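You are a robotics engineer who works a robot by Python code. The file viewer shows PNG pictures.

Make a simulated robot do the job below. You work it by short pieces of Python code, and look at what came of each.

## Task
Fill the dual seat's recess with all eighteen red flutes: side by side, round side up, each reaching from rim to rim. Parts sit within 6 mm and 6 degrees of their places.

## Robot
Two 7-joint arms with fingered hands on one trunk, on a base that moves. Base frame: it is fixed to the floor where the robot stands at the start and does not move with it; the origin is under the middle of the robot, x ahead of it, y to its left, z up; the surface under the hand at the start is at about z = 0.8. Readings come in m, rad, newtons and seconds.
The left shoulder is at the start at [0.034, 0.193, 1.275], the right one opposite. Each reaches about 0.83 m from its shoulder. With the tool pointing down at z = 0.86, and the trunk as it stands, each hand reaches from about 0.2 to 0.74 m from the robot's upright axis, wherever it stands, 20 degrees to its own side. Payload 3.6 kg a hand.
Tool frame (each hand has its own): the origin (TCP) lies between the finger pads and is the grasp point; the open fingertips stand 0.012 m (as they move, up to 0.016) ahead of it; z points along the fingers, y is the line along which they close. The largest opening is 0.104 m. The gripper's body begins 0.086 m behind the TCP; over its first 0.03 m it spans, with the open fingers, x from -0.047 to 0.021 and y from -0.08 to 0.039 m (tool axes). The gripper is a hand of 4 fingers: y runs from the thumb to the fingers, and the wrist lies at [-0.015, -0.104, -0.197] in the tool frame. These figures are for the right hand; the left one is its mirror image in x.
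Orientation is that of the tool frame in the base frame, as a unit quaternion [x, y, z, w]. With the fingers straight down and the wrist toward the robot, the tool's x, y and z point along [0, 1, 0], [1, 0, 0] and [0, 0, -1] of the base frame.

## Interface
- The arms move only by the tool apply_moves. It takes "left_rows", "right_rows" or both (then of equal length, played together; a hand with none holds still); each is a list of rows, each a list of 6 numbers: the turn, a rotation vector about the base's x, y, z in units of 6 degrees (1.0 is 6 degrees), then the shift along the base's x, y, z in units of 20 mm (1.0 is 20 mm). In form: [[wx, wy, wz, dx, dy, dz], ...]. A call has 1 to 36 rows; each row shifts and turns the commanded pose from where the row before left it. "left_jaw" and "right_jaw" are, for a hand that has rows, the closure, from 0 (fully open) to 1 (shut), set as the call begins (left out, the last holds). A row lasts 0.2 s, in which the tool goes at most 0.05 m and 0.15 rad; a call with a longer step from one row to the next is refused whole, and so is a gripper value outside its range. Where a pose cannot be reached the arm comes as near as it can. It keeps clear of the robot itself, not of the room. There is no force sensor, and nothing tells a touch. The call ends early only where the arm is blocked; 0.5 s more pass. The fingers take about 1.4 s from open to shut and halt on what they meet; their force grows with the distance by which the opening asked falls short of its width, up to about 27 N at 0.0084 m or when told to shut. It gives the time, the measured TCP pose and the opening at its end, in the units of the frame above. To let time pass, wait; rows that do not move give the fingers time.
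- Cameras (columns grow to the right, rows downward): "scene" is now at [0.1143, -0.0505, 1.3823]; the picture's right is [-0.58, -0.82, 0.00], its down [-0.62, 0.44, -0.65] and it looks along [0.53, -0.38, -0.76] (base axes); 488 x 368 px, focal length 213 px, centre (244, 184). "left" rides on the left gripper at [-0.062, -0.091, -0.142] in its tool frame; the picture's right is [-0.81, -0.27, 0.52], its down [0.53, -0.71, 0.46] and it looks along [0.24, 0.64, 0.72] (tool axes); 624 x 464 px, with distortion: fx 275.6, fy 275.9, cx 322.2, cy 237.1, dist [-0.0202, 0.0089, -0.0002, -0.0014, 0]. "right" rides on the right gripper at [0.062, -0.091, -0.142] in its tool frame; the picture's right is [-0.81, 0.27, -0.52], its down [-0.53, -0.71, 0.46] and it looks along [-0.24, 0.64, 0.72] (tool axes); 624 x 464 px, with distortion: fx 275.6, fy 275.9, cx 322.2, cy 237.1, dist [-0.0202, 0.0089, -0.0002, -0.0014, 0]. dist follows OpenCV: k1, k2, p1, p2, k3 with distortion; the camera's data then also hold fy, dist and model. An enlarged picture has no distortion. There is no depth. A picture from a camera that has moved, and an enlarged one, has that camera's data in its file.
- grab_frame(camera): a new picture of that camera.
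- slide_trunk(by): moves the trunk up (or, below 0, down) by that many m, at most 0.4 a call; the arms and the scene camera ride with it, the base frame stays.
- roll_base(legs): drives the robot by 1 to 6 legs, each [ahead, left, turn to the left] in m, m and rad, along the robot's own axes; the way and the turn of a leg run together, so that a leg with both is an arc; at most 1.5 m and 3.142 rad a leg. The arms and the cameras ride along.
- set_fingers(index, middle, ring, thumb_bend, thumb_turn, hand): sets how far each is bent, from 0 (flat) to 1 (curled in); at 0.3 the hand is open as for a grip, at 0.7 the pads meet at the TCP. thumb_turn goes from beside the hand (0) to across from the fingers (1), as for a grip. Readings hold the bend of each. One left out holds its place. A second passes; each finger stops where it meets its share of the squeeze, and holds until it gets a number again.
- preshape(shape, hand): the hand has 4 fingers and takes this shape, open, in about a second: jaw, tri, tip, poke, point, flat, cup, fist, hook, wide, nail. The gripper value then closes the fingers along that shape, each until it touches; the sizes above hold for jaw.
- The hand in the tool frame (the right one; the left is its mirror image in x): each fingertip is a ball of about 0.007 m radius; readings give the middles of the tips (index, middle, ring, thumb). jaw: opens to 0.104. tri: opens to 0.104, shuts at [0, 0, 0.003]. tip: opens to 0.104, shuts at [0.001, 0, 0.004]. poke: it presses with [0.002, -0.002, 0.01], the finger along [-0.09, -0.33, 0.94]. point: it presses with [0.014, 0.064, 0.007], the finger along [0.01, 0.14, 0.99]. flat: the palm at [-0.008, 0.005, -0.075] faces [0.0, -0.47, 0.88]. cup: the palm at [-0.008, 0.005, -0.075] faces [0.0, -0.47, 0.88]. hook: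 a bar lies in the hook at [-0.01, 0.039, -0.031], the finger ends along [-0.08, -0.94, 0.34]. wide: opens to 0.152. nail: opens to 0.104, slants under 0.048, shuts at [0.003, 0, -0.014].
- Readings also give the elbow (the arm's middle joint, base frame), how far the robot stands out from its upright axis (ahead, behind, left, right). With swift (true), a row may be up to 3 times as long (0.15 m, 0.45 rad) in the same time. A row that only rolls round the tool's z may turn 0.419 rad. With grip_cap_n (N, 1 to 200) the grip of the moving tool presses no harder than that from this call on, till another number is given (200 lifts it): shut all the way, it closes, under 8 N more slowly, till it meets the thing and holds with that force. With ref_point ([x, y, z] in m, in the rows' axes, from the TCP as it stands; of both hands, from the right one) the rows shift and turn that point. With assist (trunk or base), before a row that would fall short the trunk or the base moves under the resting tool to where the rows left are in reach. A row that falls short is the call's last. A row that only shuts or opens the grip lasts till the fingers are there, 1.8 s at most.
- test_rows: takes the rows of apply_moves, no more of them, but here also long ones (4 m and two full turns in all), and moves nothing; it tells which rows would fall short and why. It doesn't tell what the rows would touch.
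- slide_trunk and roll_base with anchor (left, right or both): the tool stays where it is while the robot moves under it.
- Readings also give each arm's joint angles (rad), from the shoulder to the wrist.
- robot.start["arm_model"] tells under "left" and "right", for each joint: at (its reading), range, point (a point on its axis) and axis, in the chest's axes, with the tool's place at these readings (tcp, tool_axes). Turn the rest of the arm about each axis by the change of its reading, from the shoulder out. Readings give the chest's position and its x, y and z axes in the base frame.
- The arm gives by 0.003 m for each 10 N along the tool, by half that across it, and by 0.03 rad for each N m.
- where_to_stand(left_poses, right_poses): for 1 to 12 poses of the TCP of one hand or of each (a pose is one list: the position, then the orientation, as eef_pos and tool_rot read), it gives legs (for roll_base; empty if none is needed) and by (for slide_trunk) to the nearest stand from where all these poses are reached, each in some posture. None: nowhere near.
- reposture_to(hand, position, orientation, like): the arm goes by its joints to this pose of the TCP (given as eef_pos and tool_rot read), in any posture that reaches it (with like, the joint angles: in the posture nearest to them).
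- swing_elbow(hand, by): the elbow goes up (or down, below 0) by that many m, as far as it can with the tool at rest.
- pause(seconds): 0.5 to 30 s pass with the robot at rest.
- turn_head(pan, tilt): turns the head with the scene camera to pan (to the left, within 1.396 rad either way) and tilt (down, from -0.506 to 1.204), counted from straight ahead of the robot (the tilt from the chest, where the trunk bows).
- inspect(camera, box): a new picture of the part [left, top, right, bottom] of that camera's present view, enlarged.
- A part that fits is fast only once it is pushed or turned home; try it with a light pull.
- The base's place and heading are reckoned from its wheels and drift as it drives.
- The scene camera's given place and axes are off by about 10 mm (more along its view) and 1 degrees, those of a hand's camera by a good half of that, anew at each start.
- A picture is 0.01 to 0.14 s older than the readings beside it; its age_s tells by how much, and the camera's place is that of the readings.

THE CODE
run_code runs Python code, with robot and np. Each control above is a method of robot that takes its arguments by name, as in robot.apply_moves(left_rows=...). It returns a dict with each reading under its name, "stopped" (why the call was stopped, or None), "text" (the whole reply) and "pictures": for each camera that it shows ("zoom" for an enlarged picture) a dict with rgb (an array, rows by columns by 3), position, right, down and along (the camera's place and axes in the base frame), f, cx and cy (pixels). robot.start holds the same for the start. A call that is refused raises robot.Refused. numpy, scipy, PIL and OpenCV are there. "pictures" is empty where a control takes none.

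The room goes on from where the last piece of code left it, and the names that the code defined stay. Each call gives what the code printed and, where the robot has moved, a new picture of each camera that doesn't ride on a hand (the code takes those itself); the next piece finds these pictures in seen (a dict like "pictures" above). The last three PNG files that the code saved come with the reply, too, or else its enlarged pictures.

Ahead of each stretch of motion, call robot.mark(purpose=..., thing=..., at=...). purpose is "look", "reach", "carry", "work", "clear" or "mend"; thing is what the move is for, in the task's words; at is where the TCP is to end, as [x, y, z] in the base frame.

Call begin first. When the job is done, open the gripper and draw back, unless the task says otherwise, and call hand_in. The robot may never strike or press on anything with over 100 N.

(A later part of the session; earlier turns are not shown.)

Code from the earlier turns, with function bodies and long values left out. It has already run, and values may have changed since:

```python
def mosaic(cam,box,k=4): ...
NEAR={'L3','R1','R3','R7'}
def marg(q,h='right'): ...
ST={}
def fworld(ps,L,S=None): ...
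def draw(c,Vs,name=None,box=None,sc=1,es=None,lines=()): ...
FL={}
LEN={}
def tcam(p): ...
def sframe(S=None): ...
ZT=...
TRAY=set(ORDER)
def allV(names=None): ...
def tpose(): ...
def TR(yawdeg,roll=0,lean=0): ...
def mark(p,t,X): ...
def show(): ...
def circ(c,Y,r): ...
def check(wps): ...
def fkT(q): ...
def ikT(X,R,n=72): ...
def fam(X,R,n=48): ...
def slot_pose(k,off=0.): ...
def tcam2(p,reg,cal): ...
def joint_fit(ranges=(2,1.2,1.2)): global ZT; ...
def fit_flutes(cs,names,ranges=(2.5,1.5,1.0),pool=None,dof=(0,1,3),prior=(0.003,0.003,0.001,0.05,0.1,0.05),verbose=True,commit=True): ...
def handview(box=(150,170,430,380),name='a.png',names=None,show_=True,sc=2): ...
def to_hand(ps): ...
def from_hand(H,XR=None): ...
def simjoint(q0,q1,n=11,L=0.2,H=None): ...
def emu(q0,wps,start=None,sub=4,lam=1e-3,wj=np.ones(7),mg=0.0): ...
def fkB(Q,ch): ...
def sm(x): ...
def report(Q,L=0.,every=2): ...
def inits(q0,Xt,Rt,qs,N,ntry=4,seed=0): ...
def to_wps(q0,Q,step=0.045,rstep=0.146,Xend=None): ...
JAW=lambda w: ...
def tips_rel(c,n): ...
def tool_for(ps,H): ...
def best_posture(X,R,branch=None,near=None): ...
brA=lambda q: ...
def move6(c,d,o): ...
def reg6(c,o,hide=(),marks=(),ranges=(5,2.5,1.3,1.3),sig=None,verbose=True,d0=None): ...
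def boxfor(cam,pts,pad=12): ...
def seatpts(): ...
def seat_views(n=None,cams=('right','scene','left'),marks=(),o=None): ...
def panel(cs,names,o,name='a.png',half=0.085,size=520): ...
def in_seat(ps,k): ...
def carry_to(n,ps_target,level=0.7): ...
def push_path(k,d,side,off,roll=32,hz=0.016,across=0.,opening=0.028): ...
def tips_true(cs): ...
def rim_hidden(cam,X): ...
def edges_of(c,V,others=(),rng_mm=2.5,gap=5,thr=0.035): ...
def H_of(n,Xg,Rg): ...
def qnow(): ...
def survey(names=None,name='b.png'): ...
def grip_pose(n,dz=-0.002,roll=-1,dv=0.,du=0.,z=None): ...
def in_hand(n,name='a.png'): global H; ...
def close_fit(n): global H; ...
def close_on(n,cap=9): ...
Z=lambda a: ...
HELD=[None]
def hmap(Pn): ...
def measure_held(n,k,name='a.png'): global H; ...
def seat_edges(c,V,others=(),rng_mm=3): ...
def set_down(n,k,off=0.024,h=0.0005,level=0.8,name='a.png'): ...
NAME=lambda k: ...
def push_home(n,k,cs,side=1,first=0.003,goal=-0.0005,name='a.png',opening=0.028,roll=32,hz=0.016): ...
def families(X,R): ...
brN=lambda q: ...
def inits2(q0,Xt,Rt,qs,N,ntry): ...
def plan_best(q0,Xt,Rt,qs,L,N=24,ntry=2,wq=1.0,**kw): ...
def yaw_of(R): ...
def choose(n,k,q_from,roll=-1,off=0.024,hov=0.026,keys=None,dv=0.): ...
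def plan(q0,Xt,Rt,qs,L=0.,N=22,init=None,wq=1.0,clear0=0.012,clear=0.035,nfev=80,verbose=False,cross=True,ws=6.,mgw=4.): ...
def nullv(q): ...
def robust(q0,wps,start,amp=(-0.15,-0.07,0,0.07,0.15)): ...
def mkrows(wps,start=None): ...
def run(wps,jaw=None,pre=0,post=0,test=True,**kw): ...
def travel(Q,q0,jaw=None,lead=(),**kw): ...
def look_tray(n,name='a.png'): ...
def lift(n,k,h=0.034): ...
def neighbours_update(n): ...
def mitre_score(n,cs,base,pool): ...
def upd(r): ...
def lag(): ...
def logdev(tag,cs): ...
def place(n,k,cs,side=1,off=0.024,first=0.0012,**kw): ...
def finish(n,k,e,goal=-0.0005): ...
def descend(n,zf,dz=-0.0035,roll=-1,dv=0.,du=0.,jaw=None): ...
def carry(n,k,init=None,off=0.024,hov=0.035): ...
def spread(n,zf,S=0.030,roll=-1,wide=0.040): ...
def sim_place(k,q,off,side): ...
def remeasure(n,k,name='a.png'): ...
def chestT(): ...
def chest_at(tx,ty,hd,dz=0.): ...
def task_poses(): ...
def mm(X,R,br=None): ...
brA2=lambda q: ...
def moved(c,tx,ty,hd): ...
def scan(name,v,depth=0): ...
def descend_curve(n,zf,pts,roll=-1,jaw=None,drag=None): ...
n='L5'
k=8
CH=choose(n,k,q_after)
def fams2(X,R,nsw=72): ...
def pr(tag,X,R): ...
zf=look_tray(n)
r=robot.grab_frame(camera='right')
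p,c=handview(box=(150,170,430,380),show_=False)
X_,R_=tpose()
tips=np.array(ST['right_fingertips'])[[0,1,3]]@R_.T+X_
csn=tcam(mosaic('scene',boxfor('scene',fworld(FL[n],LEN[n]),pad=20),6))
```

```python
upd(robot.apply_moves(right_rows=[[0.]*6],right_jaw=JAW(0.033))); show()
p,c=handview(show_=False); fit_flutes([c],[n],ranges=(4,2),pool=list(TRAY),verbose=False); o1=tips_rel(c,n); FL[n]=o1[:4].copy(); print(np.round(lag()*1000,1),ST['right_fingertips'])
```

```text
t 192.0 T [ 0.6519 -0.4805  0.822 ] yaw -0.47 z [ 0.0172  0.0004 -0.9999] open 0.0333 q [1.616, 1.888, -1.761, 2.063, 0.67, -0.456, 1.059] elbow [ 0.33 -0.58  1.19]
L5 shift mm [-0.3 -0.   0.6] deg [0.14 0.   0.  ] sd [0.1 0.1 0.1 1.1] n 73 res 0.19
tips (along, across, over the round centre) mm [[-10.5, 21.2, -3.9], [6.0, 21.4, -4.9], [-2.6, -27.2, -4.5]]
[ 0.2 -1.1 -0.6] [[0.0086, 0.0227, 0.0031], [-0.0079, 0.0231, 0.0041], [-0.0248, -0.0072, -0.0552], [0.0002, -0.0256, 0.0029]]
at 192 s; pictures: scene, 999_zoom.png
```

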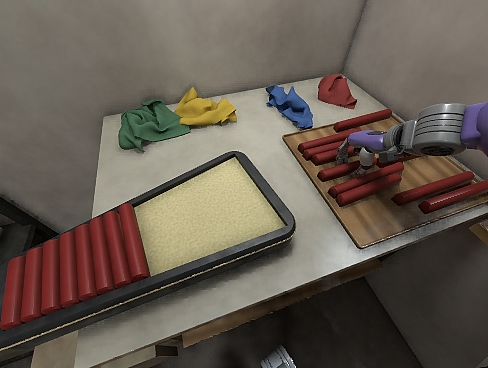

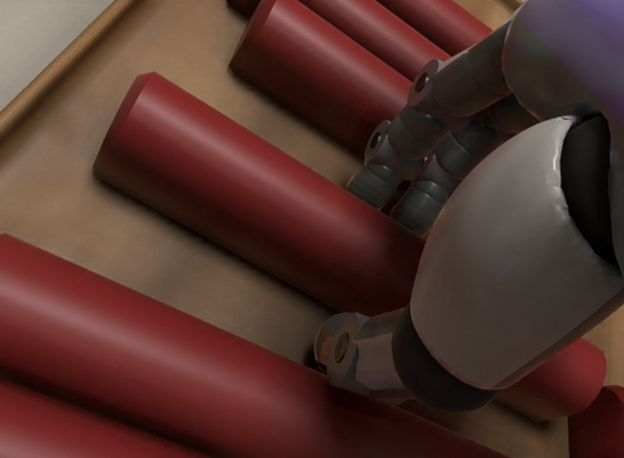

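```python
close_on(n)
p,c=handview(box=(70,140,450,425),show_=False)
FL['L6']=np.array([0.704,-0.499,ZT,0.0]); FL['L4'][0]-=0.006; FL['L3'][0]-=0.006
fit_flutes([c],['L3','L4','L6'],ranges=(5,3,1.5,1.2),pool=list(TRAY),prior=(.005,.003,.001,.1,.1,.1))
lift(n,k)
BIAS=np.array([0.001,0.001,0]); carry(n,k,CH[0][4],off=0.024)
cs=measure_held(n,k); print(np.round(lag()*1000,1))
```

```text
t 193.3 T [ 0.6518 -0.4806  0.8219] yaw -0.47 z [ 0.0172  0.0004 -0.9999] open 0.0215 q [1.616, 1.888, -1.761, 2.063, 0.668, -0.456, 1.059] elbow [ 0.33 -0.58  1.19]
L5 shift mm [-0.2 -0.   0.4] deg [0.13 0.   0.  ] sd [0.1 0.1 0.1 1.2] n 67 res 0.16
tips (along, across, over the round centre) mm [[-10.7, 16.8, -5.6], [7.1, 17.1, -5.3], [-3.5, -17.6, -5.9]]
L3 shift mm [ 3.8 -1.8  0. ] deg [2.93 0.   0.  ] sd [0.6 0.1 8. ] n 30 res 0.47
L4 shift mm [ 3.2 -1.5  0. ] deg [1.78 0.   0.  ] sd [0.1 0.1 0.8] n 60 res 0.25
L6 shift mm [ 5.7 -0.9  0. ] deg [-0.69  0.    0.  ] sd [0.4 0.2 6.3] n 31 res 0.3
t 194.3 T [ 0.6522 -0.4828  0.8567] yaw -0.47 z [ 0.0172  0.0004 -0.9999] open 0.0214 q [1.618, 1.951, -1.67, 2.11, 0.845, -0.506, 0.902] elbow [ 0.31 -0.58  1.2 ]
L5 shift mm [-0.9 -0.3 -2.4] deg [ 0.75 -2.67  0.98] sd [ 0.2  0.1  0.3  3.3 14.3  5.4] n 76 res 0.16
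in hand [-0.003  -0.0007  0.0161] opening 0.0214
carry cost 8.2
rows 36 emu err 0.0003 end [ 2.33 -0.08 -2.12  1.49 -1.21  1.75 -0.01]
t 202.1 T [0.6141 0.0031 0.9011] yaw -84.01 z [-0.0063 -0.0654 -0.9978] open 0.0204 q [2.206, -0.026, -1.972, 1.489, -1.351, 1.892, 0.031] elbow [ 0.6  -0.15  1.2 ]
right reg mm/mrad [-0.9 -1.5 -0.4 -3.1  0.1  0.1] n 284 res 0.25
scene reg mm/mrad [ 0.   0.1 -0.1 -0.  -0.   0. ] n 264 res 0.05
left reg mm/mrad [ 1.1 -0.3 -0.2 -0.1  0.6  0.8] n 151 res 0.1
L5 shift mm [1.8 1.4 1.7] deg [-0.64  1.04 -1.  ] sd [0.1 0.1 0.1 1.3 7.7 1.3] n 180 res 0.32
slot 8 [22.   2.2 35.  -1.6  1.  -0.9]
[-0.7 -0.2  1.1]
at 202 s; pictures: scene, b.png, a.png
```

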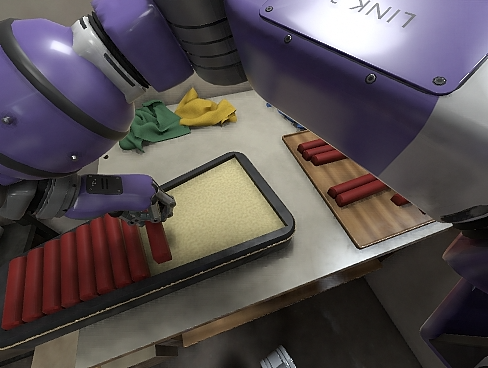

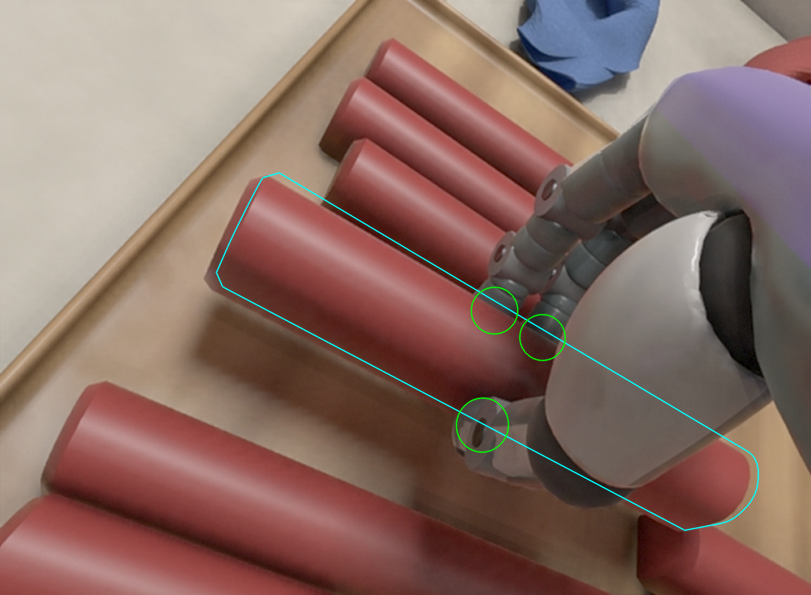

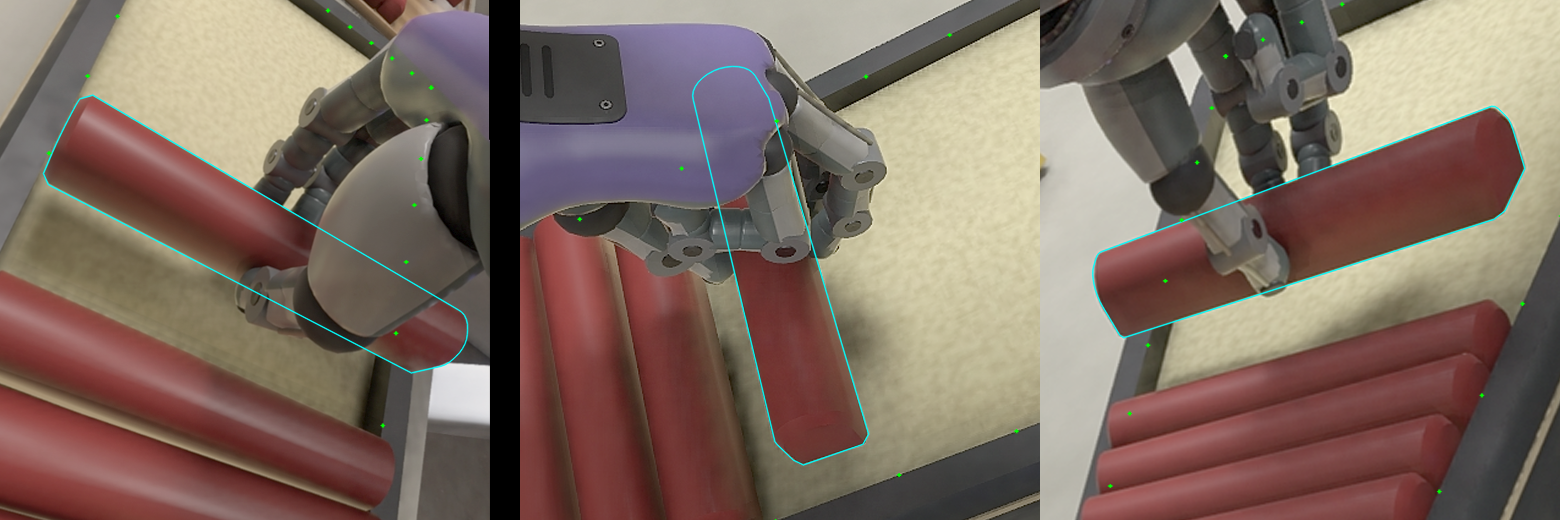

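```python
sim_place(k,qnow(),0.024,1)
lead=place(n,k,cs,first=0.0003)
```

```text
place sim err 0.0001 margins [0.16, 0.27, 0.38, 0.5, 0.61, 0.57] [ 2.19  0.43 -1.84  1.94 -1.54  1.42  0.02]
true-commanded hover [-0.3 -1.3 -1.4]
t 203.2 T [0.6129 0.     0.8667] yaw -82.72 z [-0.0004 -0.0456 -0.999 ] open 0.0204 q [2.15, -0.024, -2.011, 1.504, -1.415, 1.829, 0.04] elbow [ 0.6  -0.15  1.18]
right reg mm/mrad [-1.9 -1.7 -1.4 -1.8  1.6 -3.1] n 276 res 0.36
scene reg mm/mrad [-0.  -0.  -0.1  0.   0.1 -0.1] n 257 res 0.04
left reg mm/mrad [ 1.2 -0.4 -0.1 -0.   0.7  0.4] n 123 res 0.09
L5 shift mm [-0.1 -0.2 -0. ] deg [-0.03 -0.21  0.3 ] sd [0.1 0.1 0.1 1.6 8.9 1.8] n 127 res 0.32
down 8 [24.2 -0.2  0.5 -0.  -0.2  0.3]
true-commanded down [-0.6 -1.8 -2.2]
t 205.8 T [0.6071 0.0217 0.8837] yaw -80.26 z [-0.0843  0.518  -0.8512] open 0.0281 q [2.147, 0.377, -1.843, 1.901, -1.583, 1.41, 0.033] elbow [ 0.62 -0.27  1.18]
right reg mm/mrad [-1.1 -1.6 -1.1 -0.6  0.3 -0.2] n 249 res 0.18
scene reg mm/mrad [ 0.1 -0.   0.  -0.  -0.  -0.1] n 200 res 0.04
left reg mm/mrad [ 1.  -0.4 -0.1 -0.1  0.7  0.6] n 148 res 0.08
L5 shift mm [-0.3  0.3  0. ] deg [0.57 0.   0.  ] sd [0.1 0.  0.7] n 148 res 0.4
pushed 8 [-0.1 -0.3  0.   0.6  0.   0. ] tips [[19.4, 7.5, 16.0], [19.6, -8.5, 16.2], [-16.8, -0.6, 40.4]]
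true-commanded pushed [-1.6 -1.3 -1.2]
at 206 s; pictures: scene, a.png
```

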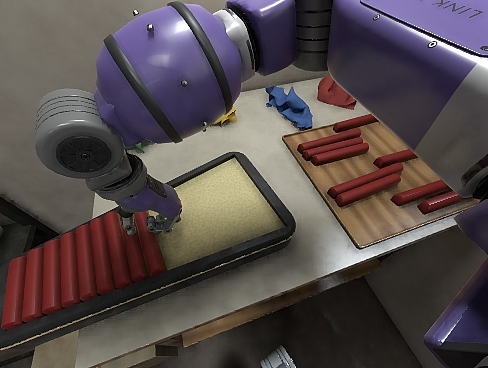

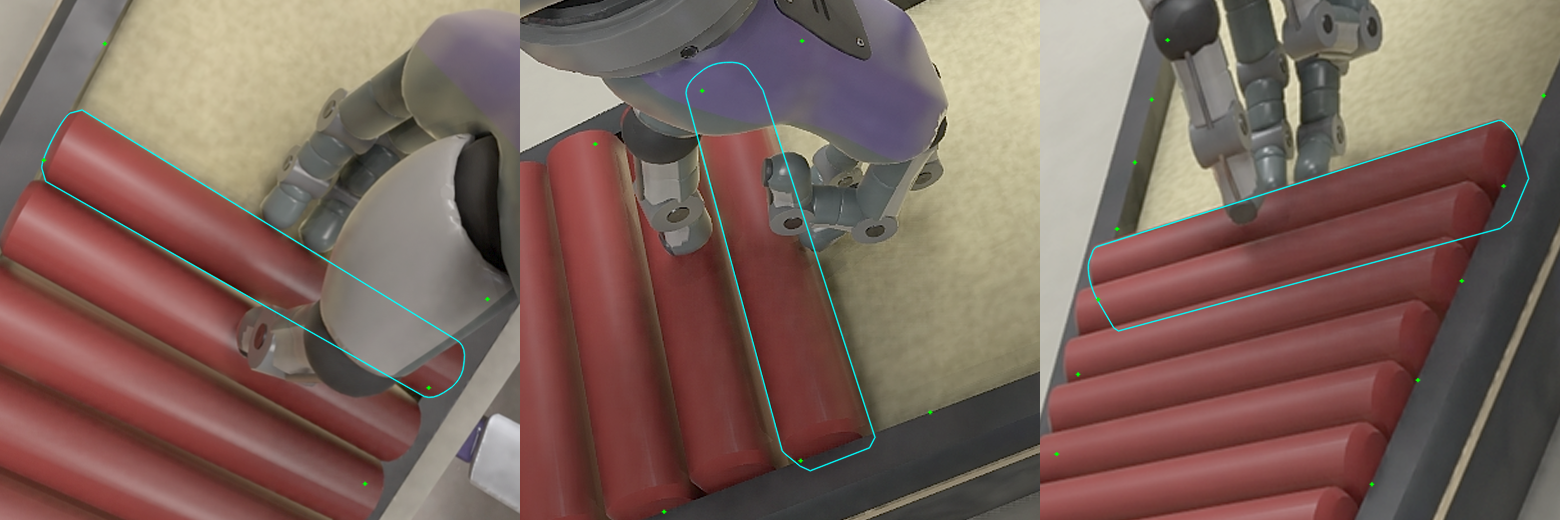

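```python
def tray_survey(names=None,name='b.png',ranges=(6,4,2,1.2)):
    names=names or sorted(TRAY); pts=np.concatenate([fworld(FL[m],LEN[m]) for m in TRAY]); c=tcam(mosaic('scene',boxfor('scene',pts),4))
    fit_flutes([c],names,ranges=ranges,pool=list(TRAY),prior=(.005,.003,.001,.1,.1,.1))
    if name: draw(c,list(allV(TRAY).values()),name,sc=1.3)
    print({m:[*FL[m][:2].round(4).tolist(),round(np.degrees(FL[m][3]),1)] for m in sorted(TRAY)}); return c
tray_survey(['L3','L4','L6','L7','L8'])
n='L6'; k=9
q_after=emu(qnow(),lead,start=tpose())[0][-1]
CH=choose(n,k,q_after)
```

```text
L3 shift mm [-0.5  1.5  0. ] deg [-0.35  0.    0.  ] sd [0.1 0.1 0.9] n 93 res 0.15
L4 shift mm [-0.7  1.6  0. ] deg [-0.05  0.    0.  ] sd [0.1 0.2 0.9] n 65 res 0.13
L6 shift mm [-1.5  1.6  0. ] deg [-0.15  0.    0.  ] sd [0.1 0.2 1.4] n 93 res 0.14
L7 shift mm [4.1 0.5 0. ] deg [-0.83  0.    0.  ] sd [0.1 0.2 1.5] n 66 res 0.11
L8 shift mm [-0.1  0.8  0. ] deg [-0.39  0.    0.  ] sd [0.1 0.2 1.4] n 64 res 0.1
{'L3': [0.578, -0.4888, np.float64(183.5)], 'L4': [0.6042, -0.5056, np.float64(3.5)], 'L6': [0.7083, -0.4982, np.float64(-0.8)], 'L7': [0.7337, -0.491, np.float64(-0.8)], 'L8': [0.766, -0.5007, np.float64(1.3)], 'R1': [0.4921, -0.674, np.float64(179.9)], 'R2': [0.5284, -0.645, np.float64(-0.2)], 'R5': [0.6432, -0.6719, np.float64(-0.5)], 'R9': [0.8187, -0.6588, np.float64(182.1)]}
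place posture [ 2.4   0.01 -2.16  1.68 -1.25  1.64 -0.01] 0.37
(1, 0, 1) cost 12.2 13.4 rows 40 40 turn 275 pick [-0.09  2.16 -0.58  1.85  2.4   0.32 -0.1 ] m 0.4 place [ 2.22  0.11 -1.95  1.68 -1.43  1.86  0.05]
(-1, -1, -1) cost 16.6 14.3 rows 32 36 turn -66 pick [-0.21  2.26 -0.59  1.85 -0.88 -0.41 -2.99] m 0.01 place [ 2.38  0.02 -2.14  1.68 -1.27  1.67 -0.  ]
(-1, 0, -1) cost 10.2 10.6 rows 38 38 turn 272 pick [ 0.16  1.98 -0.63  1.85 -0.1  -0.22  2.23] m 0.58 place [ 2.25  0.09 -1.99  1.68 -1.39  1.82  0.04]
(-1, 0, 1) cost 9.1 8.5 rows 37 37 turn 276 pick [ 1.87  1.76 -1.89  1.85  0.94 -0.49  0.77] m 0.66 place [ 2.42 -0.   -2.18  1.68 -1.23  1.62 -0.01]
(1, -1, -1) cost 3.7 3.0 rows 14 14 turn -81 pick [ 1.97  1.77 -1.98  1.85 -2.19  0.51 -2.4 ] m 0.59 place [ 2.25  0.09 -1.98  1.68 -1.4   1.82  0.04]
at 206 s; pictures: b.png
```

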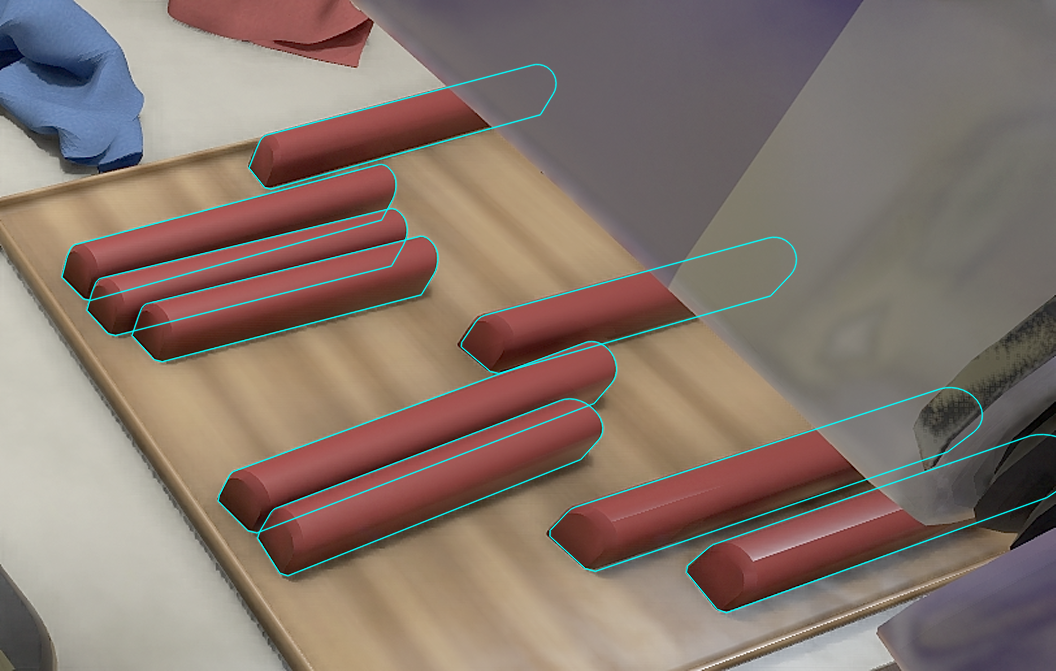

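```python
CH=choose(n,k,q_after,keys=[(1,-1,-1)],dv=-0.0088,hov=0.028)
mark('reach',NAME(k),grip_pose(n)[0]+[-0.018,0,0])
travel(CH[0][3],q_after,lead=lead)
survey(name=None); zf=look_tray(n); print(zf,np.round(lag()*1000,1))
```

```text
place posture [ 2.4   0.01 -2.16  1.68 -1.25  1.64 -0.01] 0.37
(1, -1, -1) cost 3.6 3.0 rows 14 14 turn -81 pick [ 1.95  1.77 -1.96  1.85 -2.19  0.51 -2.39] m 0.6 place [ 2.25  0.09 -1.99  1.68 -1.39  1.82  0.04]
rows 16 emu err 0.0001 end [ 2.    1.84 -1.91  1.92 -2.11  0.6  -2.49]
t 209.5 T [ 0.6995 -0.4986  0.8529] yaw -0.57 z [ 0.0177 -0.0024 -0.9998] open 0.0281 q [1.885, 1.834, -1.819, 1.923, -2.11, 0.569, -2.471] elbow [ 0.33 -0.58  1.16]
seat check [ 0.   0.  -0.1  0.1  0.  -0. ] {0: [-0.2, -0.3, 0.5], 1: [-0.3, 0.0, 0.1], 2: [-0.4, 0.6, 0.6], 3: [-0.5, -0.1, 0.2], 4: [-1.0, 0.4, 0.1], 5: [-1.5, 0.4, -0.0], 6: [-1.5, -0.8, 0.6], 7: [-0.9, 0.8, -0.3], 8: [-0.4, -0.2, 0.4]}
L6 shift mm [ 0.2  0.  -0.2] deg [0.05 0.   0.  ] sd [0.1 0.1 0.2 1.9] n 55 res 0.21
tips (along, across, over the round centre) mm [[-8.3, 13.3, 26.4], [7.7, 13.4, 26.8], [-0.1, -30.3, 27.5]]
L7 spacing 25.5 yaw -0.6
0.8068305643657993 [ 0.4  0.2 -1.4]
at 209 s; pictures: scene, a.png
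```

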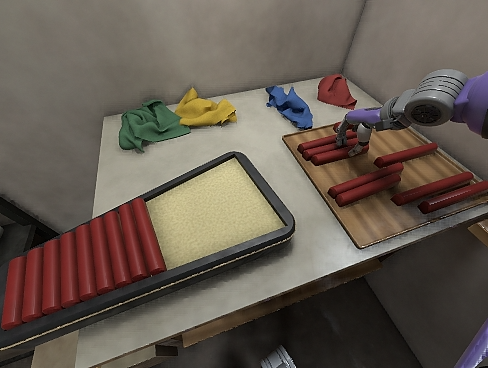

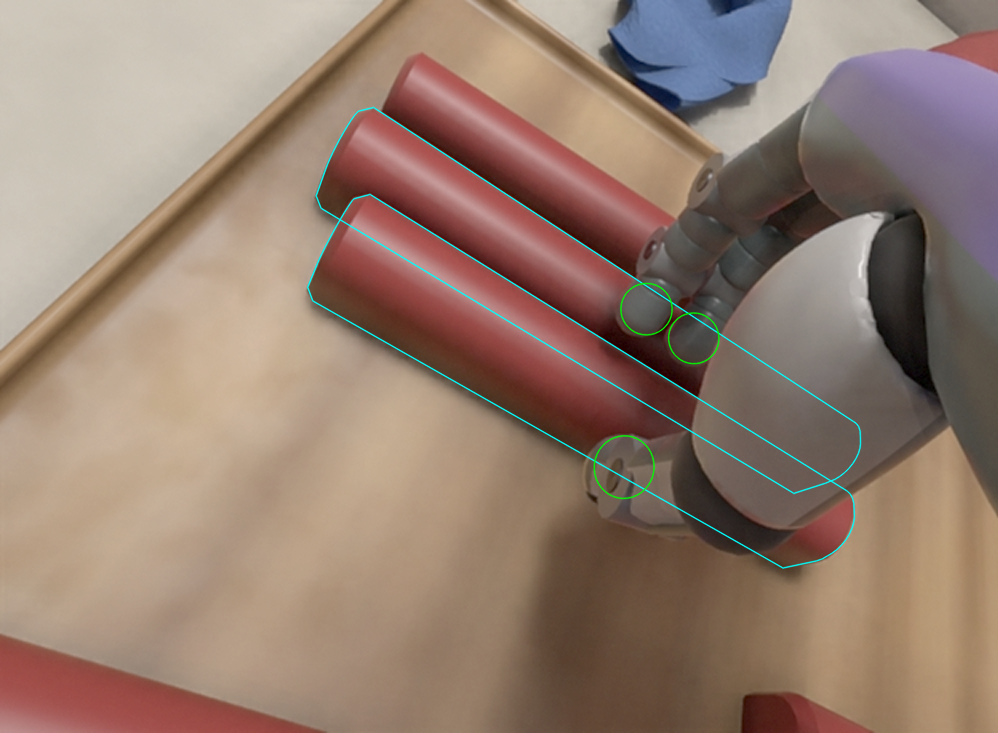

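```python
dz=descend_curve(n,zf,[(-0.0093,0.020),(-0.0097,0.016),(-0.016,0.0148),(-0.026,0.014),(-0.0235,0.0108),(-0.020,0.004),(-0.0193,-0.0035)],drag=-0.0184)
handview(box=(70,140,450,425),names=[n,'L7'],sc=1.3);
```

```text
t 211.3 T [ 0.6886 -0.4988  0.8181] yaw -0.98 z [ 0.0166 -0.0041 -0.9999] open 0.0281 q [1.92, 1.815, -1.963, 1.904, -2.262, 0.492, -2.339] elbow [ 0.34 -0.58  1.16]
L6 shift mm [-0. -0.  0.] deg [0. 0. 0.] sd [0.1 0.1 0.1 1.1] n 67 res 0.12
tips (along, across, over the round centre) mm [[-7.6, 21.3, -8.4], [8.4, 21.8, -8.0], [1.5, -22.1, -7.3]]
dz -7.1 lag [ 0.4 -0.3  2.4]
at 211 s; pictures: scene, a.png
```

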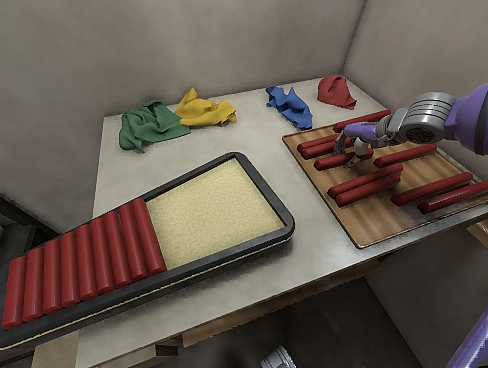

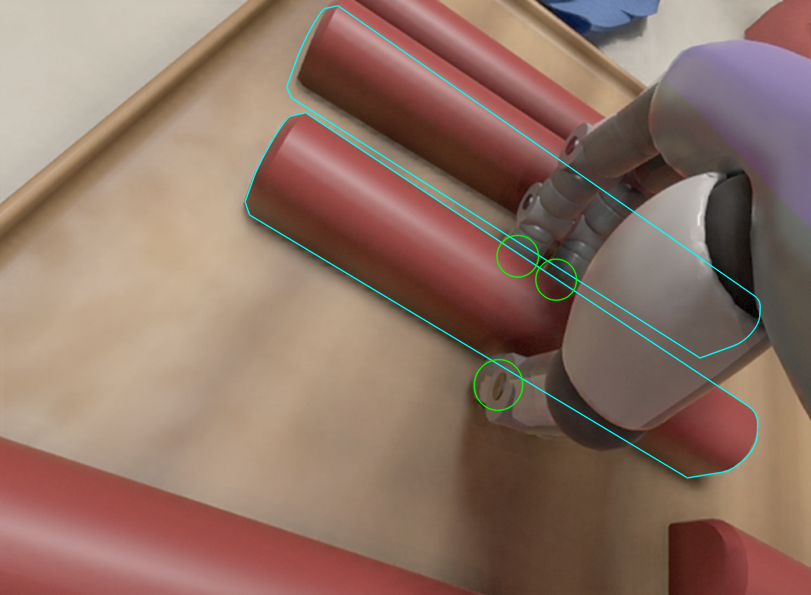

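```python
close_on(n); lift(n,k)
BIAS=np.array([0.001,0.001,0]); carry(n,k,CH[0][4],off=0.024)
cs=measure_held(n,k); print(np.round(lag()*1000,1))
o,ds,ns=sframe(); t_=tips_true(cs)-FL[n][:3]; print('tips',np.round(np.c_[t_@ds,t_@ns,t_[:,2]]*1000,1).tolist())
```

```text
t 212.6 T [ 0.6886 -0.4989  0.8182] yaw -1.14 z [ 0.0161 -0.0013 -0.9999] open 0.0215 q [1.92, 1.817, -1.963, 1.904, -2.262, 0.492, -2.337] elbow [ 0.34 -0.58  1.16]
L6 shift mm [-0.1 -0.   0.1] deg [0.03 0.   0.  ] sd [0.1 0.1 0.1 1.1] n 70 res 0.14
tips (along, across, over the round centre) mm [[-7.7, 16.8, -8.0], [8.9, 17.3, -7.9], [1.7, -18.7, -6.9]]
t 213.7 T [ 0.6893 -0.4983  0.8546] yaw -1.14 z [ 0.0166 -0.0041 -0.9999] open 0.0208 q [1.899, 1.868, -1.833, 1.957, -2.133, 0.579, -2.456] elbow [ 0.33 -0.58  1.17]
L6 shift mm [-0.2  0.6 -1. ] deg [ 0.03 -0.45  0.76] sd [ 0.2  0.1  0.3  3.3 13.1  5.1] n 90 res 0.12
in hand [ 0.001  -0.0004  0.0123] opening 0.0208
carry cost 3.0
rows 15 emu err 0.0 end [ 2.22  0.09 -1.97  1.65 -1.4   1.84  0.04]
t 217.2 T [ 0.6158 -0.0247  0.8964] yaw -81.56 z [-0.0033 -0.0258 -0.9997] open 0.0202 q [2.281, 0.065, -2.037, 1.655, -1.349, 1.782, 0.028] elbow [ 0.61 -0.18  1.21]
right reg mm/mrad [-2.1 -2.6  0.4  0.3  0.3  2.5] n 301 res 0.2
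scene reg mm/mrad [ 0.   0.1 -0.  -0.   0.  -0.1] n 237 res 0.05
left reg mm/mrad [ 1.1 -0.2 -0.2 -0.   0.6  0.7] n 128 res 0.11
L6 shift mm [ 1.6  1.9 -0.4] deg [-0.03 -1.01 -0.42] sd [0.1 0.1 0.1 1.2 6.4 1.2] n 193 res 0.27
slot 9 [24.   1.8 32.7 -1.2 -0.9 -0. ]
[-1.5 -1.5  2.1]
tips [[18.6, 5.0, 8.9], [18.8, -11.6, 9.1], [-16.8, -2.8, 9.5]]
at 217 s; pictures: scene, b.png, a.png
```

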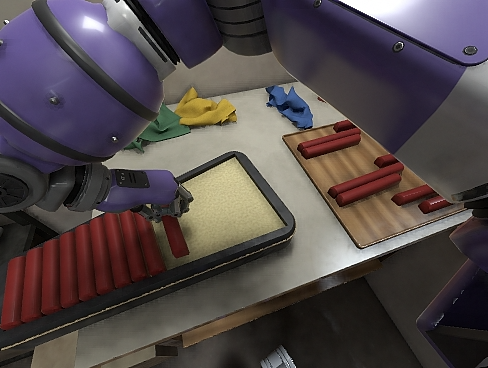

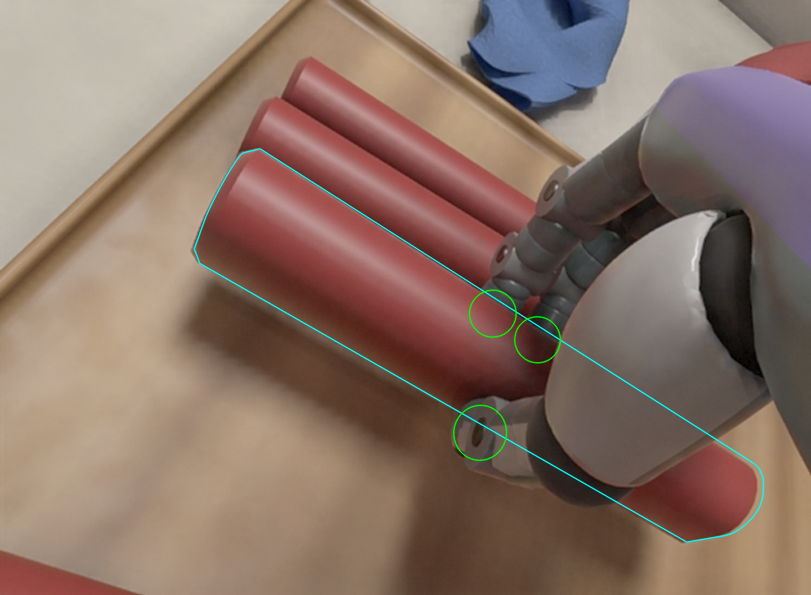

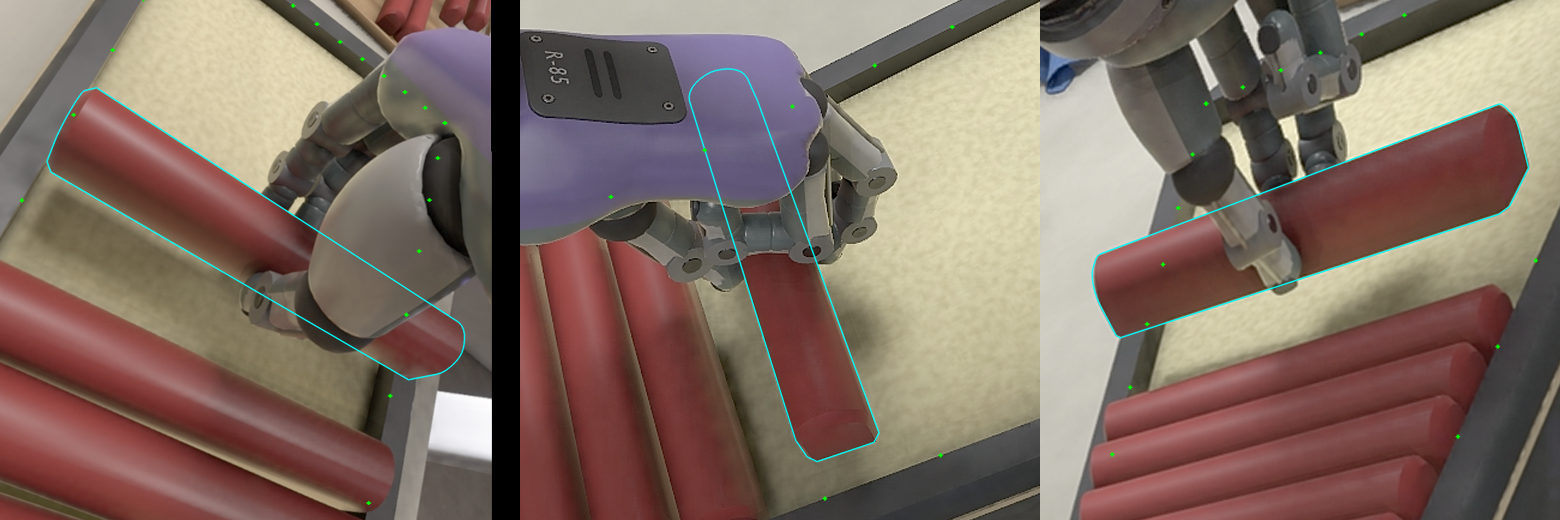

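```python
lead=place(n,k,cs,first=0.0003)
FLIP={'L3'}; NEAR=NEAR-FLIP
def grip_pose(n,dz=-0.002,roll=-1,dv=0.,du=0.,z=None):
    ps=FL[n]; yaw=np.degrees(ps[3]); yaw=(yaw+90)%180-90+(180 if n in FLIP else 0)
    R=TR(yaw,roll); X=np.array([ps[0],ps[1],(z or ZT)+0.0154+dz])-R@[du,dv-0.0005,0.003]
    return X,R
def descend_curve(n,zf,pts,roll=-1,jaw=None,drag=None):
    """pts: (shift toward the fingers' side, height of the tips over the round centre), in m"""
    lg=0.3*lag(); w=[]
    for dv,dz in pts:
        X,R=grip_pose(n,dz=dz,roll=roll,z=0.5*(zf+ZT),dv=-dv); w.append((X-lg,R))
    run(w,jaw=jaw)
    if drag is None: drag=np.sign(pts[-1][0])*max(0,abs(pts[-1][0])-0.0017)
    FL[n][:2]+=drag*R[:2,1]
    p,c=handview(show_=False); fit_flutes([c],[n],ranges=(6,4,2),pool=list(TRAY),verbose=False); o1=tips_rel(c,n); FL[n]=o1[:4].copy()
    X_,R_=tpose(); dz=(X_+R_@[0,0,0.003])[2]-o1[2]-0.0154; print('dz',round(dz*1000,1),'lag',np.round(lag()*1000,1)); return dz
n='L3'; k=10
q_after=emu(qnow(),lead,start=tpose())[0][-1]
CH=choose(n,k,q_after,dv=-0.0088,hov=0.028)
report(CH[0][3],every=4); report(CH[0][4],LEN[n],every=4)
```

```text
true-commanded hover [-0.5 -1.1 -1.7]
t 218.3 T [ 0.612  -0.0267  0.8665] yaw -79.95 z [ 0.0017 -0.0349 -0.9994] open 0.0202 q [2.227, 0.037, -2.087, 1.648, -1.398, 1.735, 0.038] elbow [ 0.6  -0.17  1.2 ]
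right reg mm/mrad [-1.3 -1.9  0.  -1.1 -0.2  0.2] n 277 res 0.17
scene reg mm/mrad [ 0.1  0.  -0.1  0.1  0.1 -0.1] n 236 res 0.04
left reg mm/mrad [ 1.2 -0.4 -0.2 -0.   0.7  0.4] n 122 res 0.1
L6 shift mm [-2.4 -1.3  0.9] deg [ 0.34 -0.17  0.29] sd [0.1 0.1 0.1 1.6 6.9 1.7] n 144 res 0.13
down 9 [24.9 -2.6  1.4  0.3 -0.2  0.3]
true-commanded down [-1.9 -2.6  0.1]
t 221.1 T [ 0.6142 -0.0049  0.8822] yaw -80.21 z [-0.0945  0.5207 -0.8485] open 0.0278 q [2.215, 0.436, -1.948, 1.941, -1.548, 1.319, -0.009] elbow [ 0.62 -0.29  1.2 ]
right reg mm/mrad [-1.3 -0.6 -1.2 -1.8 -0.4  1. ] n 264 res 0.19
scene reg mm/mrad [ 0.   0.  -0.1 -0.   0.  -0.1] n 181 res 0.05
left reg mm/mrad [ 1.1 -0.4 -0.2  0.   0.7  0.4] n 149 res 0.09
L6 shift mm [-1.1  0.9  0. ] deg [0.83 0.   0.  ] sd [0.1 0.  0.7] n 137 res 0.47
pushed 9 [-0.8 -0.9  0.   0.8  0.   0. ] tips [[21.1, 12.0, 14.6], [20.5, -4.4, 15.3], [-15.8, 2.5, 39.3]]
true-commanded pushed [ 0.1 -1.6 -0.5]
place posture [ 2.4   0.09 -2.17  1.76 -1.29  1.64  0.  ] 0.37
(1, 0, -1) cost 13.7 13.3 rows 42 41 turn 106 pick [-0.34  2.   -0.01  1.65 -1.03  1.34  0.2 ] m 0.56 place [ 2.17  0.2  -1.91  1.76 -1.49  1.9   0.05]
(-1, 1, 1) cost 21.4 21.0 rows 59 59 turn 438 pick [-0.47  2.44 -0.35  1.65  2.68 -1.02  2.96] m 0.04 place [ 2.19  0.2  -1.93  1.76 -1.48  1.89  0.05]
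(-1, 0, 1) cost 15.2 18.2 rows 45 44 turn 105 pick [ 1.03  1.47 -0.93  1.65  1.68 -1.82 -2.79] m 0.19 place [ 2.52 -0.01 -2.32  1.76 -1.16  1.48 -0.05]
0 [ 0.62  -0.018  0.905] yaw -93 z [ 0.    0.47 -0.88] clr 0.014 q [ 2.27  0.43 -1.93  1.92 -1.44  1.41  0.17] el [ 0.62 -0.29  1.22]
4 [ 0.633 -0.022  0.922] yaw -143 z [ 0.19  0.18 -0.96] clr 0.03 q [ 2.26  0.33 -1.92  1.62 -1.09  1.52  0.79] el [ 0.62 -0.26  1.22]
8 [ 0.642 -0.016  0.925] yaw -193 z [ 0.05  0.07 -1.  ] clr 0.033 q [ 2.19  0.44 -1.89  1.46 -0.79  1.36  1.3 ] el [ 0.62 -0.29  1.19]
12 [ 0.648 -0.018  0.922] yaw -244 z [-0.07  0.41 -0.91] clr 0.031 q [ 1.99  0.85 -1.8   1.73 -0.55  0.77  1.55] el [ 0.58 -0.42  1.14]
16 [ 0.618 -0.111  0.917] yaw 72 z [ 0.32  0.52 -0.79] clr 0.043 q [ 0.99  1.41 -1.05  2.33 -0.14 -0.    1.02] el [ 0.43 -0.55  1.11]
20 [ 0.574 -0.319  0.892] yaw -236 z [ 0.14  0.13 -0.98] clr 0.066 q [ 0.32  1.97 -0.42  2.07 -0.54  0.87  0.95] el [ 0.43 -0.54  1.27]
23 [ 0.569 -0.489  0.851] yaw -177 z [-0.02 -0.   -1.  ] clr 0.003 q [-0.14  2.   -0.15  1.73 -1.03  1.39  0.22] el [ 0.48 -0.52  1.25]
0 [ 0.572 -0.468  0.865] yaw -186 z [ 0.01 -0.01 -1.  ] clr 0.003 q [-0.06  2.   -0.17  1.76 -0.96  1.38  0.38] el [ 0.47 -0.52  1.26]
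4 [ 0.547 -0.369  0.898] yaw -227 z [ 0.04  0.01 -1.  ] clr 0.055 q [ 0.33  2.06 -0.48  2.05 -0.61  1.03  0.92] el [ 0.43 -0.53  1.29]
8 [ 0.541 -0.255  0.917] yaw -267 z [ 0.12  0.34 -0.93] clr 0.042 q [ 0.75  1.96 -0.93  2.32 -0.13  0.56  0.92] el [ 0.38 -0.56  1.26]
12 [ 0.563 -0.103  0.914] yaw 84 z [ 0.15  0.64 -0.76] clr 0.037 q [ 0.96  1.42 -1.1   2.31 -0.05  0.25  0.9 ] el [ 0.43 -0.55  1.11]
16 [ 0.566 -0.02   0.934] yaw -225 z [-0.11  0.38 -0.92] clr 0.027 q [ 1.86  0.86 -1.59  1.92 -0.8   0.94  1.62] el [ 0.58 -0.42  1.12]
20 [ 0.589 -0.023  0.922] yaw -144 z [ 0.14  0.14 -0.98] clr 0.019 q [ 2.12  0.35 -1.74  1.72 -1.15  1.64  0.97] el [ 0.62 -0.26  1.18]
23 [ 0.619 -0.052  0.903] yaw -80 z [ 0.   -0.02 -1.  ] clr 0.012 q [ 2.17  0.2  -1.91  1.76 -1.49  1.9   0.05] el [ 0.62 -0.22  1.19]
at 221 s; pictures: scene, a.png
```

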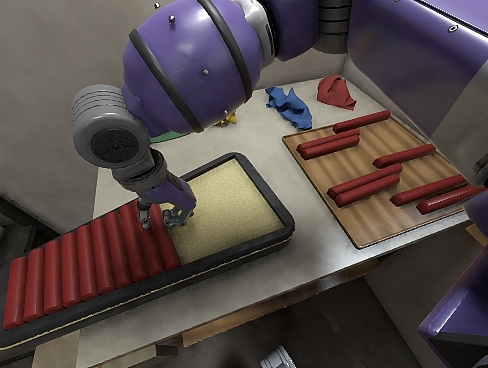

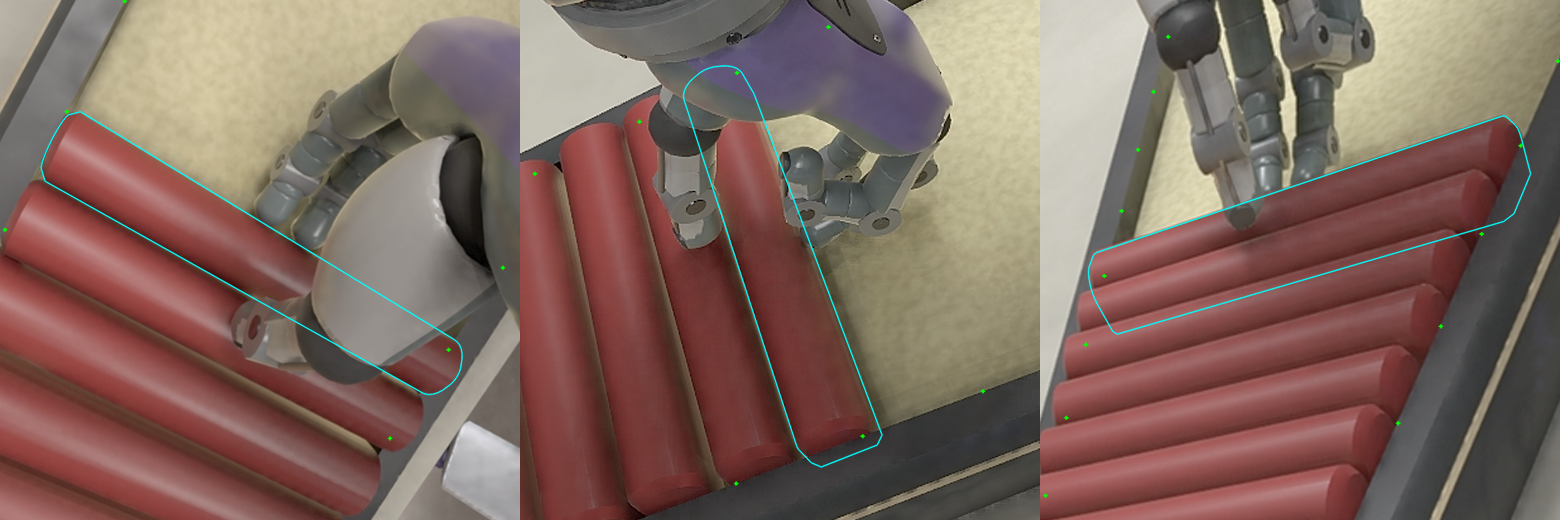

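```python
Xg,Rg=grip_pose(n); s_,d_=ikT(Xg,Rg,60)
for q,e_ in s_:
    if q[5]>0 and q[4]<0 and q[2]<0.6 and abs(q[6])<1.5: print(q.round(2),round(marg(q).min(),2),e_.round(2))
def choose2(n,k,q_from,qg,roll=-1,off=0.024,hov=0.028,dv=0.,wq=1.0,br=None):
    Xg,Rg=grip_pose(n,roll=roll); Xh=Xg+[dv,0,hov]; Xp_,Rp_=tool_for(slot_pose(k,off),H_of(n,Xg,Rg)); Xp_=Xp_+[0,0,0.035]
    qsP=best_posture(Xp_,Rp_,br or (brN if n in NEAR else brA))
    qs=emu(qg,[(Xg,Rg),(Xh,Rg)])[0][1]
    HELD[0]=None; a=plan_best(q_from,Xh,Rg,qs,0,clear0=0.001,wq=wq,clear=0.03)
    ql=emu(a[0][-1],[(Xg,Rg),(Xg+[0,0,0.034],Rg)],start=(Xh,Rg))[0]
    HELD[0]=n; b=plan_best(ql[1],Xp_,Rp_,qsP,LEN[n],clear0=-0.006,clear=0.028,wq=1.5); HELD[0]=None
    ra,rb=len(to_wps(q_from,a[0])[0]),len(to_wps(ql[1],b[0])[0]); turn=np.degrees(np.unwrap(np.radians(yaw_of(b[2]))))
    print('cost',round(a[3],1),round(b[3],1),'rows',ra,rb,'turn',round(turn[-1]-turn[0]),'hover',a[0][-1].round(2),'pick',ql[0].round(2),'m',round(marg(ql[0]).min(),2),'place',b[0][-1].round(2))
    return [(a[3]+b[3],None,qs,a[0],b[0])]
```

```text
[-0.53  2.54 -0.43  1.65 -0.29  0.97 -0.31] 0.02 [ 0.58 -0.39  1.28]
[-0.49  2.47 -0.38  1.65 -0.4   1.   -0.22] 0.09 [ 0.57 -0.41  1.28]
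[-0.46  2.4  -0.33  1.65 -0.52  1.03 -0.14] 0.16 [ 0.56 -0.42  1.28]
[-0.43  2.33 -0.28  1.65 -0.62  1.08 -0.06] 0.23 [ 0.55 -0.44  1.27]
[-0.4   2.26 -0.22  1.65 -0.72  1.13  0.01] 0.3 [ 0.53 -0.46  1.27]
[-0.37  2.19 -0.17  1.65 -0.82  1.18  0.07] 0.38 [ 0.52 -0.48  1.26]
[-0.36  2.12 -0.11  1.65 -0.9   1.24  0.13] 0.45 [ 0.51 -0.49  1.25]
[-0.34  2.04 -0.05  1.65 -0.99  1.31  0.17] 0.52 [ 0.5  -0.5   1.24]
[-0.34  1.97  0.03  1.65 -1.06  1.38  0.22] 0.6 [ 0.49 -0.52  1.23]
[-0.36  1.89  0.11  1.65 -1.14  1.45  0.25] 0.56 [ 0.48 -0.53  1.21]
[-0.4   1.82  0.23  1.65 -1.21  1.52  0.28] 0.49 [ 0.47 -0.54  1.2 ]
[-0.51  1.75  0.41  1.65 -1.28  1.6   0.31] 0.41 [ 0.46 -0.54  1.18]
[ 2.35  1.45 -2.38  1.65 -1.34  1.67  0.33] 0.18 [ 0.45 -0.55  1.16]
[ 1.68  1.49 -1.64  1.65 -1.41  1.75  0.35] 0.26 [ 0.44 -0.55  1.14]
[ 0.95  1.46 -0.83  1.65 -1.48  1.83  0.36] 0.18 [ 0.43 -0.55  1.13]
[ 0.63  1.4  -0.45  1.65 -1.54  1.91  0.36] 0.1 [ 0.42 -0.55  1.11]
[ 0.51  1.33 -0.25  1.65 -1.61  1.99  0.36] 0.02 [ 0.42 -0.55  1.09]
at 221 s; pictures: none, as the robot has not moved
```

```python
C2=[]
for qg in ([2.35,1.45,-2.38,1.65,-1.34,1.67,0.33],[1.68,1.49,-1.64,1.65,-1.41,1.75,0.35],[0.95,1.46,-0.83,1.65,-1.48,1.83,0.36]):
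    C2+=choose2(n,k,q_after,np.array(qg),dv=-0.0088,wq=0.7)
C2.sort(key=lambda a:a[0]); report(C2[0][3],every=3); report(C2[0][4],LEN[n],every=3)
```

```text
cost 2.0 1.7 rows 14 13 turn 93 hover [ 2.46  1.54 -2.37  1.73 -1.38  1.79  0.37] pick [ 2.38  1.45 -2.41  1.65 -1.34  1.67  0.33] m 0.15 place [ 2.29  0.15 -2.05  1.76 -1.39  1.76  0.03]
cost 2.5 1.8 rows 14 13 turn 93 hover [ 2.42  1.54 -2.32  1.73 -1.38  1.79  0.37] pick [ 2.35  1.45 -2.37  1.65 -1.35  1.67  0.33] m 0.19 place [ 2.28  0.16 -2.03  1.76 -1.4   1.78  0.04]
cost 4.1 1.8 rows 14 13 turn 93 hover [ 2.38  1.54 -2.28  1.73 -1.38  1.8   0.37] pick [ 2.31  1.46 -2.33  1.65 -1.35  1.68  0.33] m 0.24 place [ 2.26  0.16 -2.02  1.76 -1.41  1.8   0.04]
0 [ 0.615 -0.032  0.904] yaw -84 z [-0.06  0.45 -0.89] clr 0.014 q [ 2.28  0.47 -1.95  1.98 -1.48  1.41  0.04] el [ 0.62 -0.31  1.22]
3 [ 0.612 -0.089  0.91 ] yaw -96 z [ 0.02  0.27 -0.96] clr 0.034 q [ 2.33  0.49 -2.01  2.   -1.38  1.55  0.21] el [ 0.61 -0.31  1.23]
6 [ 0.609 -0.149  0.912] yaw -108 z [ 0.04  0.15 -0.99] clr 0.035 q [ 2.36  0.59 -2.07  2.04 -1.31  1.62  0.34] el [ 0.61 -0.34  1.23]
9 [ 0.604 -0.21   0.91 ] yaw -120 z [ 0.04  0.08 -1.  ] clr 0.034 q [ 2.39  0.74 -2.14  2.07 -1.27  1.66  0.42] el [ 0.59 -0.39  1.23]
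12 [ 0.599 -0.27   0.905] yaw -132 z [ 0.03  0.04 -1.  ] clr 0.03 q [ 2.41  0.92 -2.21  2.07 -1.27  1.69  0.46] el [ 0.56 -0.44  1.22]
15 [ 0.592 -0.33   0.893] yaw -144 z [ 0.01  0.01 -1.  ] clr 0.067 q [ 2.43  1.11 -2.28  2.04 -1.3   1.72  0.47] el [ 0.53 -0.49  1.21]
18 [ 0.585 -0.389  0.878] yaw -156 z [-0.  0. -1.] clr 0.03 q [ 2.45  1.29 -2.33  1.96 -1.33  1.75  0.45] el [ 0.49 -0.52  1.19]
21 [ 0.576 -0.449  0.862] yaw -168 z [-0.01 -0.   -1.  ] clr 0.014 q [ 2.46  1.45 -2.36  1.83 -1.36  1.78  0.41] el [ 0.45 -0.55  1.17]
23 [ 0.569 -0.489  0.851] yaw -176 z [-0.02 -0.   -1.  ] clr 0.003 q [ 2.46  1.54 -2.37  1.73 -1.38  1.79  0.37] el [ 0.42 -0.56  1.16]
0 [ 0.582 -0.475  0.863] yaw -173 z [-0.01 -0.   -1.  ] clr 0.001 q [ 2.47  1.48 -2.36  1.74 -1.36  1.81  0.37] el [ 0.44 -0.55  1.17]
3 [ 0.596 -0.425  0.884] yaw -162 z [ 0.  0. -1.] clr 0.022 q [ 2.49  1.37 -2.33  1.86 -1.34  1.81  0.39] el [ 0.47 -0.54  1.18]
6 [ 0.606 -0.374  0.906] yaw -150 z [ 0.    0.02 -1.  ] clr 0.04 q [ 2.49  1.23 -2.3   1.95 -1.31  1.81  0.38] el [ 0.5  -0.51  1.2 ]
9 [ 0.613 -0.319  0.919] yaw -138 z [ 0.    0.03 -1.  ] clr 0.03 q [ 2.47  1.05 -2.25  2.   -1.27  1.78  0.36] el [ 0.54 -0.47  1.22]
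12 [ 0.617 -0.261  0.922] yaw -126 z [ 0.01  0.03 -1.  ] clr 0.033 q [ 2.43  0.86 -2.19  2.02 -1.26  1.75  0.35] el [ 0.57 -0.42  1.23]
15 [ 0.619 -0.203  0.922] yaw -114 z [ 0.    0.02 -1.  ] clr 0.031 q [ 2.39  0.66 -2.13  1.99 -1.26  1.74  0.31] el [ 0.6  -0.37  1.24]
18 [ 0.62  -0.145  0.918] yaw -101 z [ 0.    0.02 -1.  ] clr 0.028 q [ 2.36  0.46 -2.09  1.93 -1.29  1.74  0.24] el [ 0.61 -0.31  1.24]
21 [ 0.62  -0.089  0.91 ] yaw -89 z [-0.  0. -1.] clr 0.019 q [ 2.32  0.27 -2.06  1.84 -1.34  1.75  0.13] el [ 0.62 -0.25  1.23]
23 [ 0.619 -0.052  0.903] yaw -80 z [ 0.   -0.02 -1.  ] clr 0.012 q [ 2.29  0.15 -2.05  1.76 -1.39  1.76  0.03] el [ 0.61 -0.21  1.22]
at 221 s; pictures: none, as the robot has not moved
```

```python
CH=[C2[1]]
mark('reach',NAME(k),grip_pose(n)[0]+[-0.018,0,0])
travel(CH[0][3],q_after,lead=lead)
survey(name=None); zf=look_tray(n); print(zf,np.round(lag()*1000,1))
```

```text
rows 16 emu err 0.0001 end [ 2.44  1.54 -2.34  1.73 -1.38  1.79  0.37]
t 224.8 T [ 0.5661 -0.4871  0.8483] yaw -176.44 z [-0.0195  0.0028 -0.9998] open 0.0278 q [2.365, 1.553, -2.251, 1.742, -1.384, 1.806, 0.377] elbow [ 0.42 -0.56  1.15]
seat check [-0.  -0.1 -0.   0.   0.  -0.1] {0: [-0.2, -0.3, 0.5], 1: [-0.3, 0.0, 0.0], 2: [-0.4, 0.5, 0.6], 3: [-0.5, -0.0, 0.3], 4: [-1.0, 0.5, 0.1], 5: [-1.5, 0.5, 0.0], 6: [-1.5, -0.8, 0.6], 7: [-1.0, 0.8, -0.3], 8: [-0.5, -0.2, 0.5], 9: [-0.8, -0.9, 0.7]}
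L3 shift mm [-0.  0.  0.] deg [0.01 0.   0.  ] sd [0.1 0.1 0.2 1.3] n 53 res 0.17
tips (along, across, over the round centre) mm [[-6.0, 33.7, 22.2], [10.4, 32.9, 22.6], [3.8, -10.6, 22.8]]
L4 spacing 25.4 yaw 3.5
0.8070649227369614 [ 1.6 -0.9  2.2]
at 225 s; pictures: scene, a.png
```

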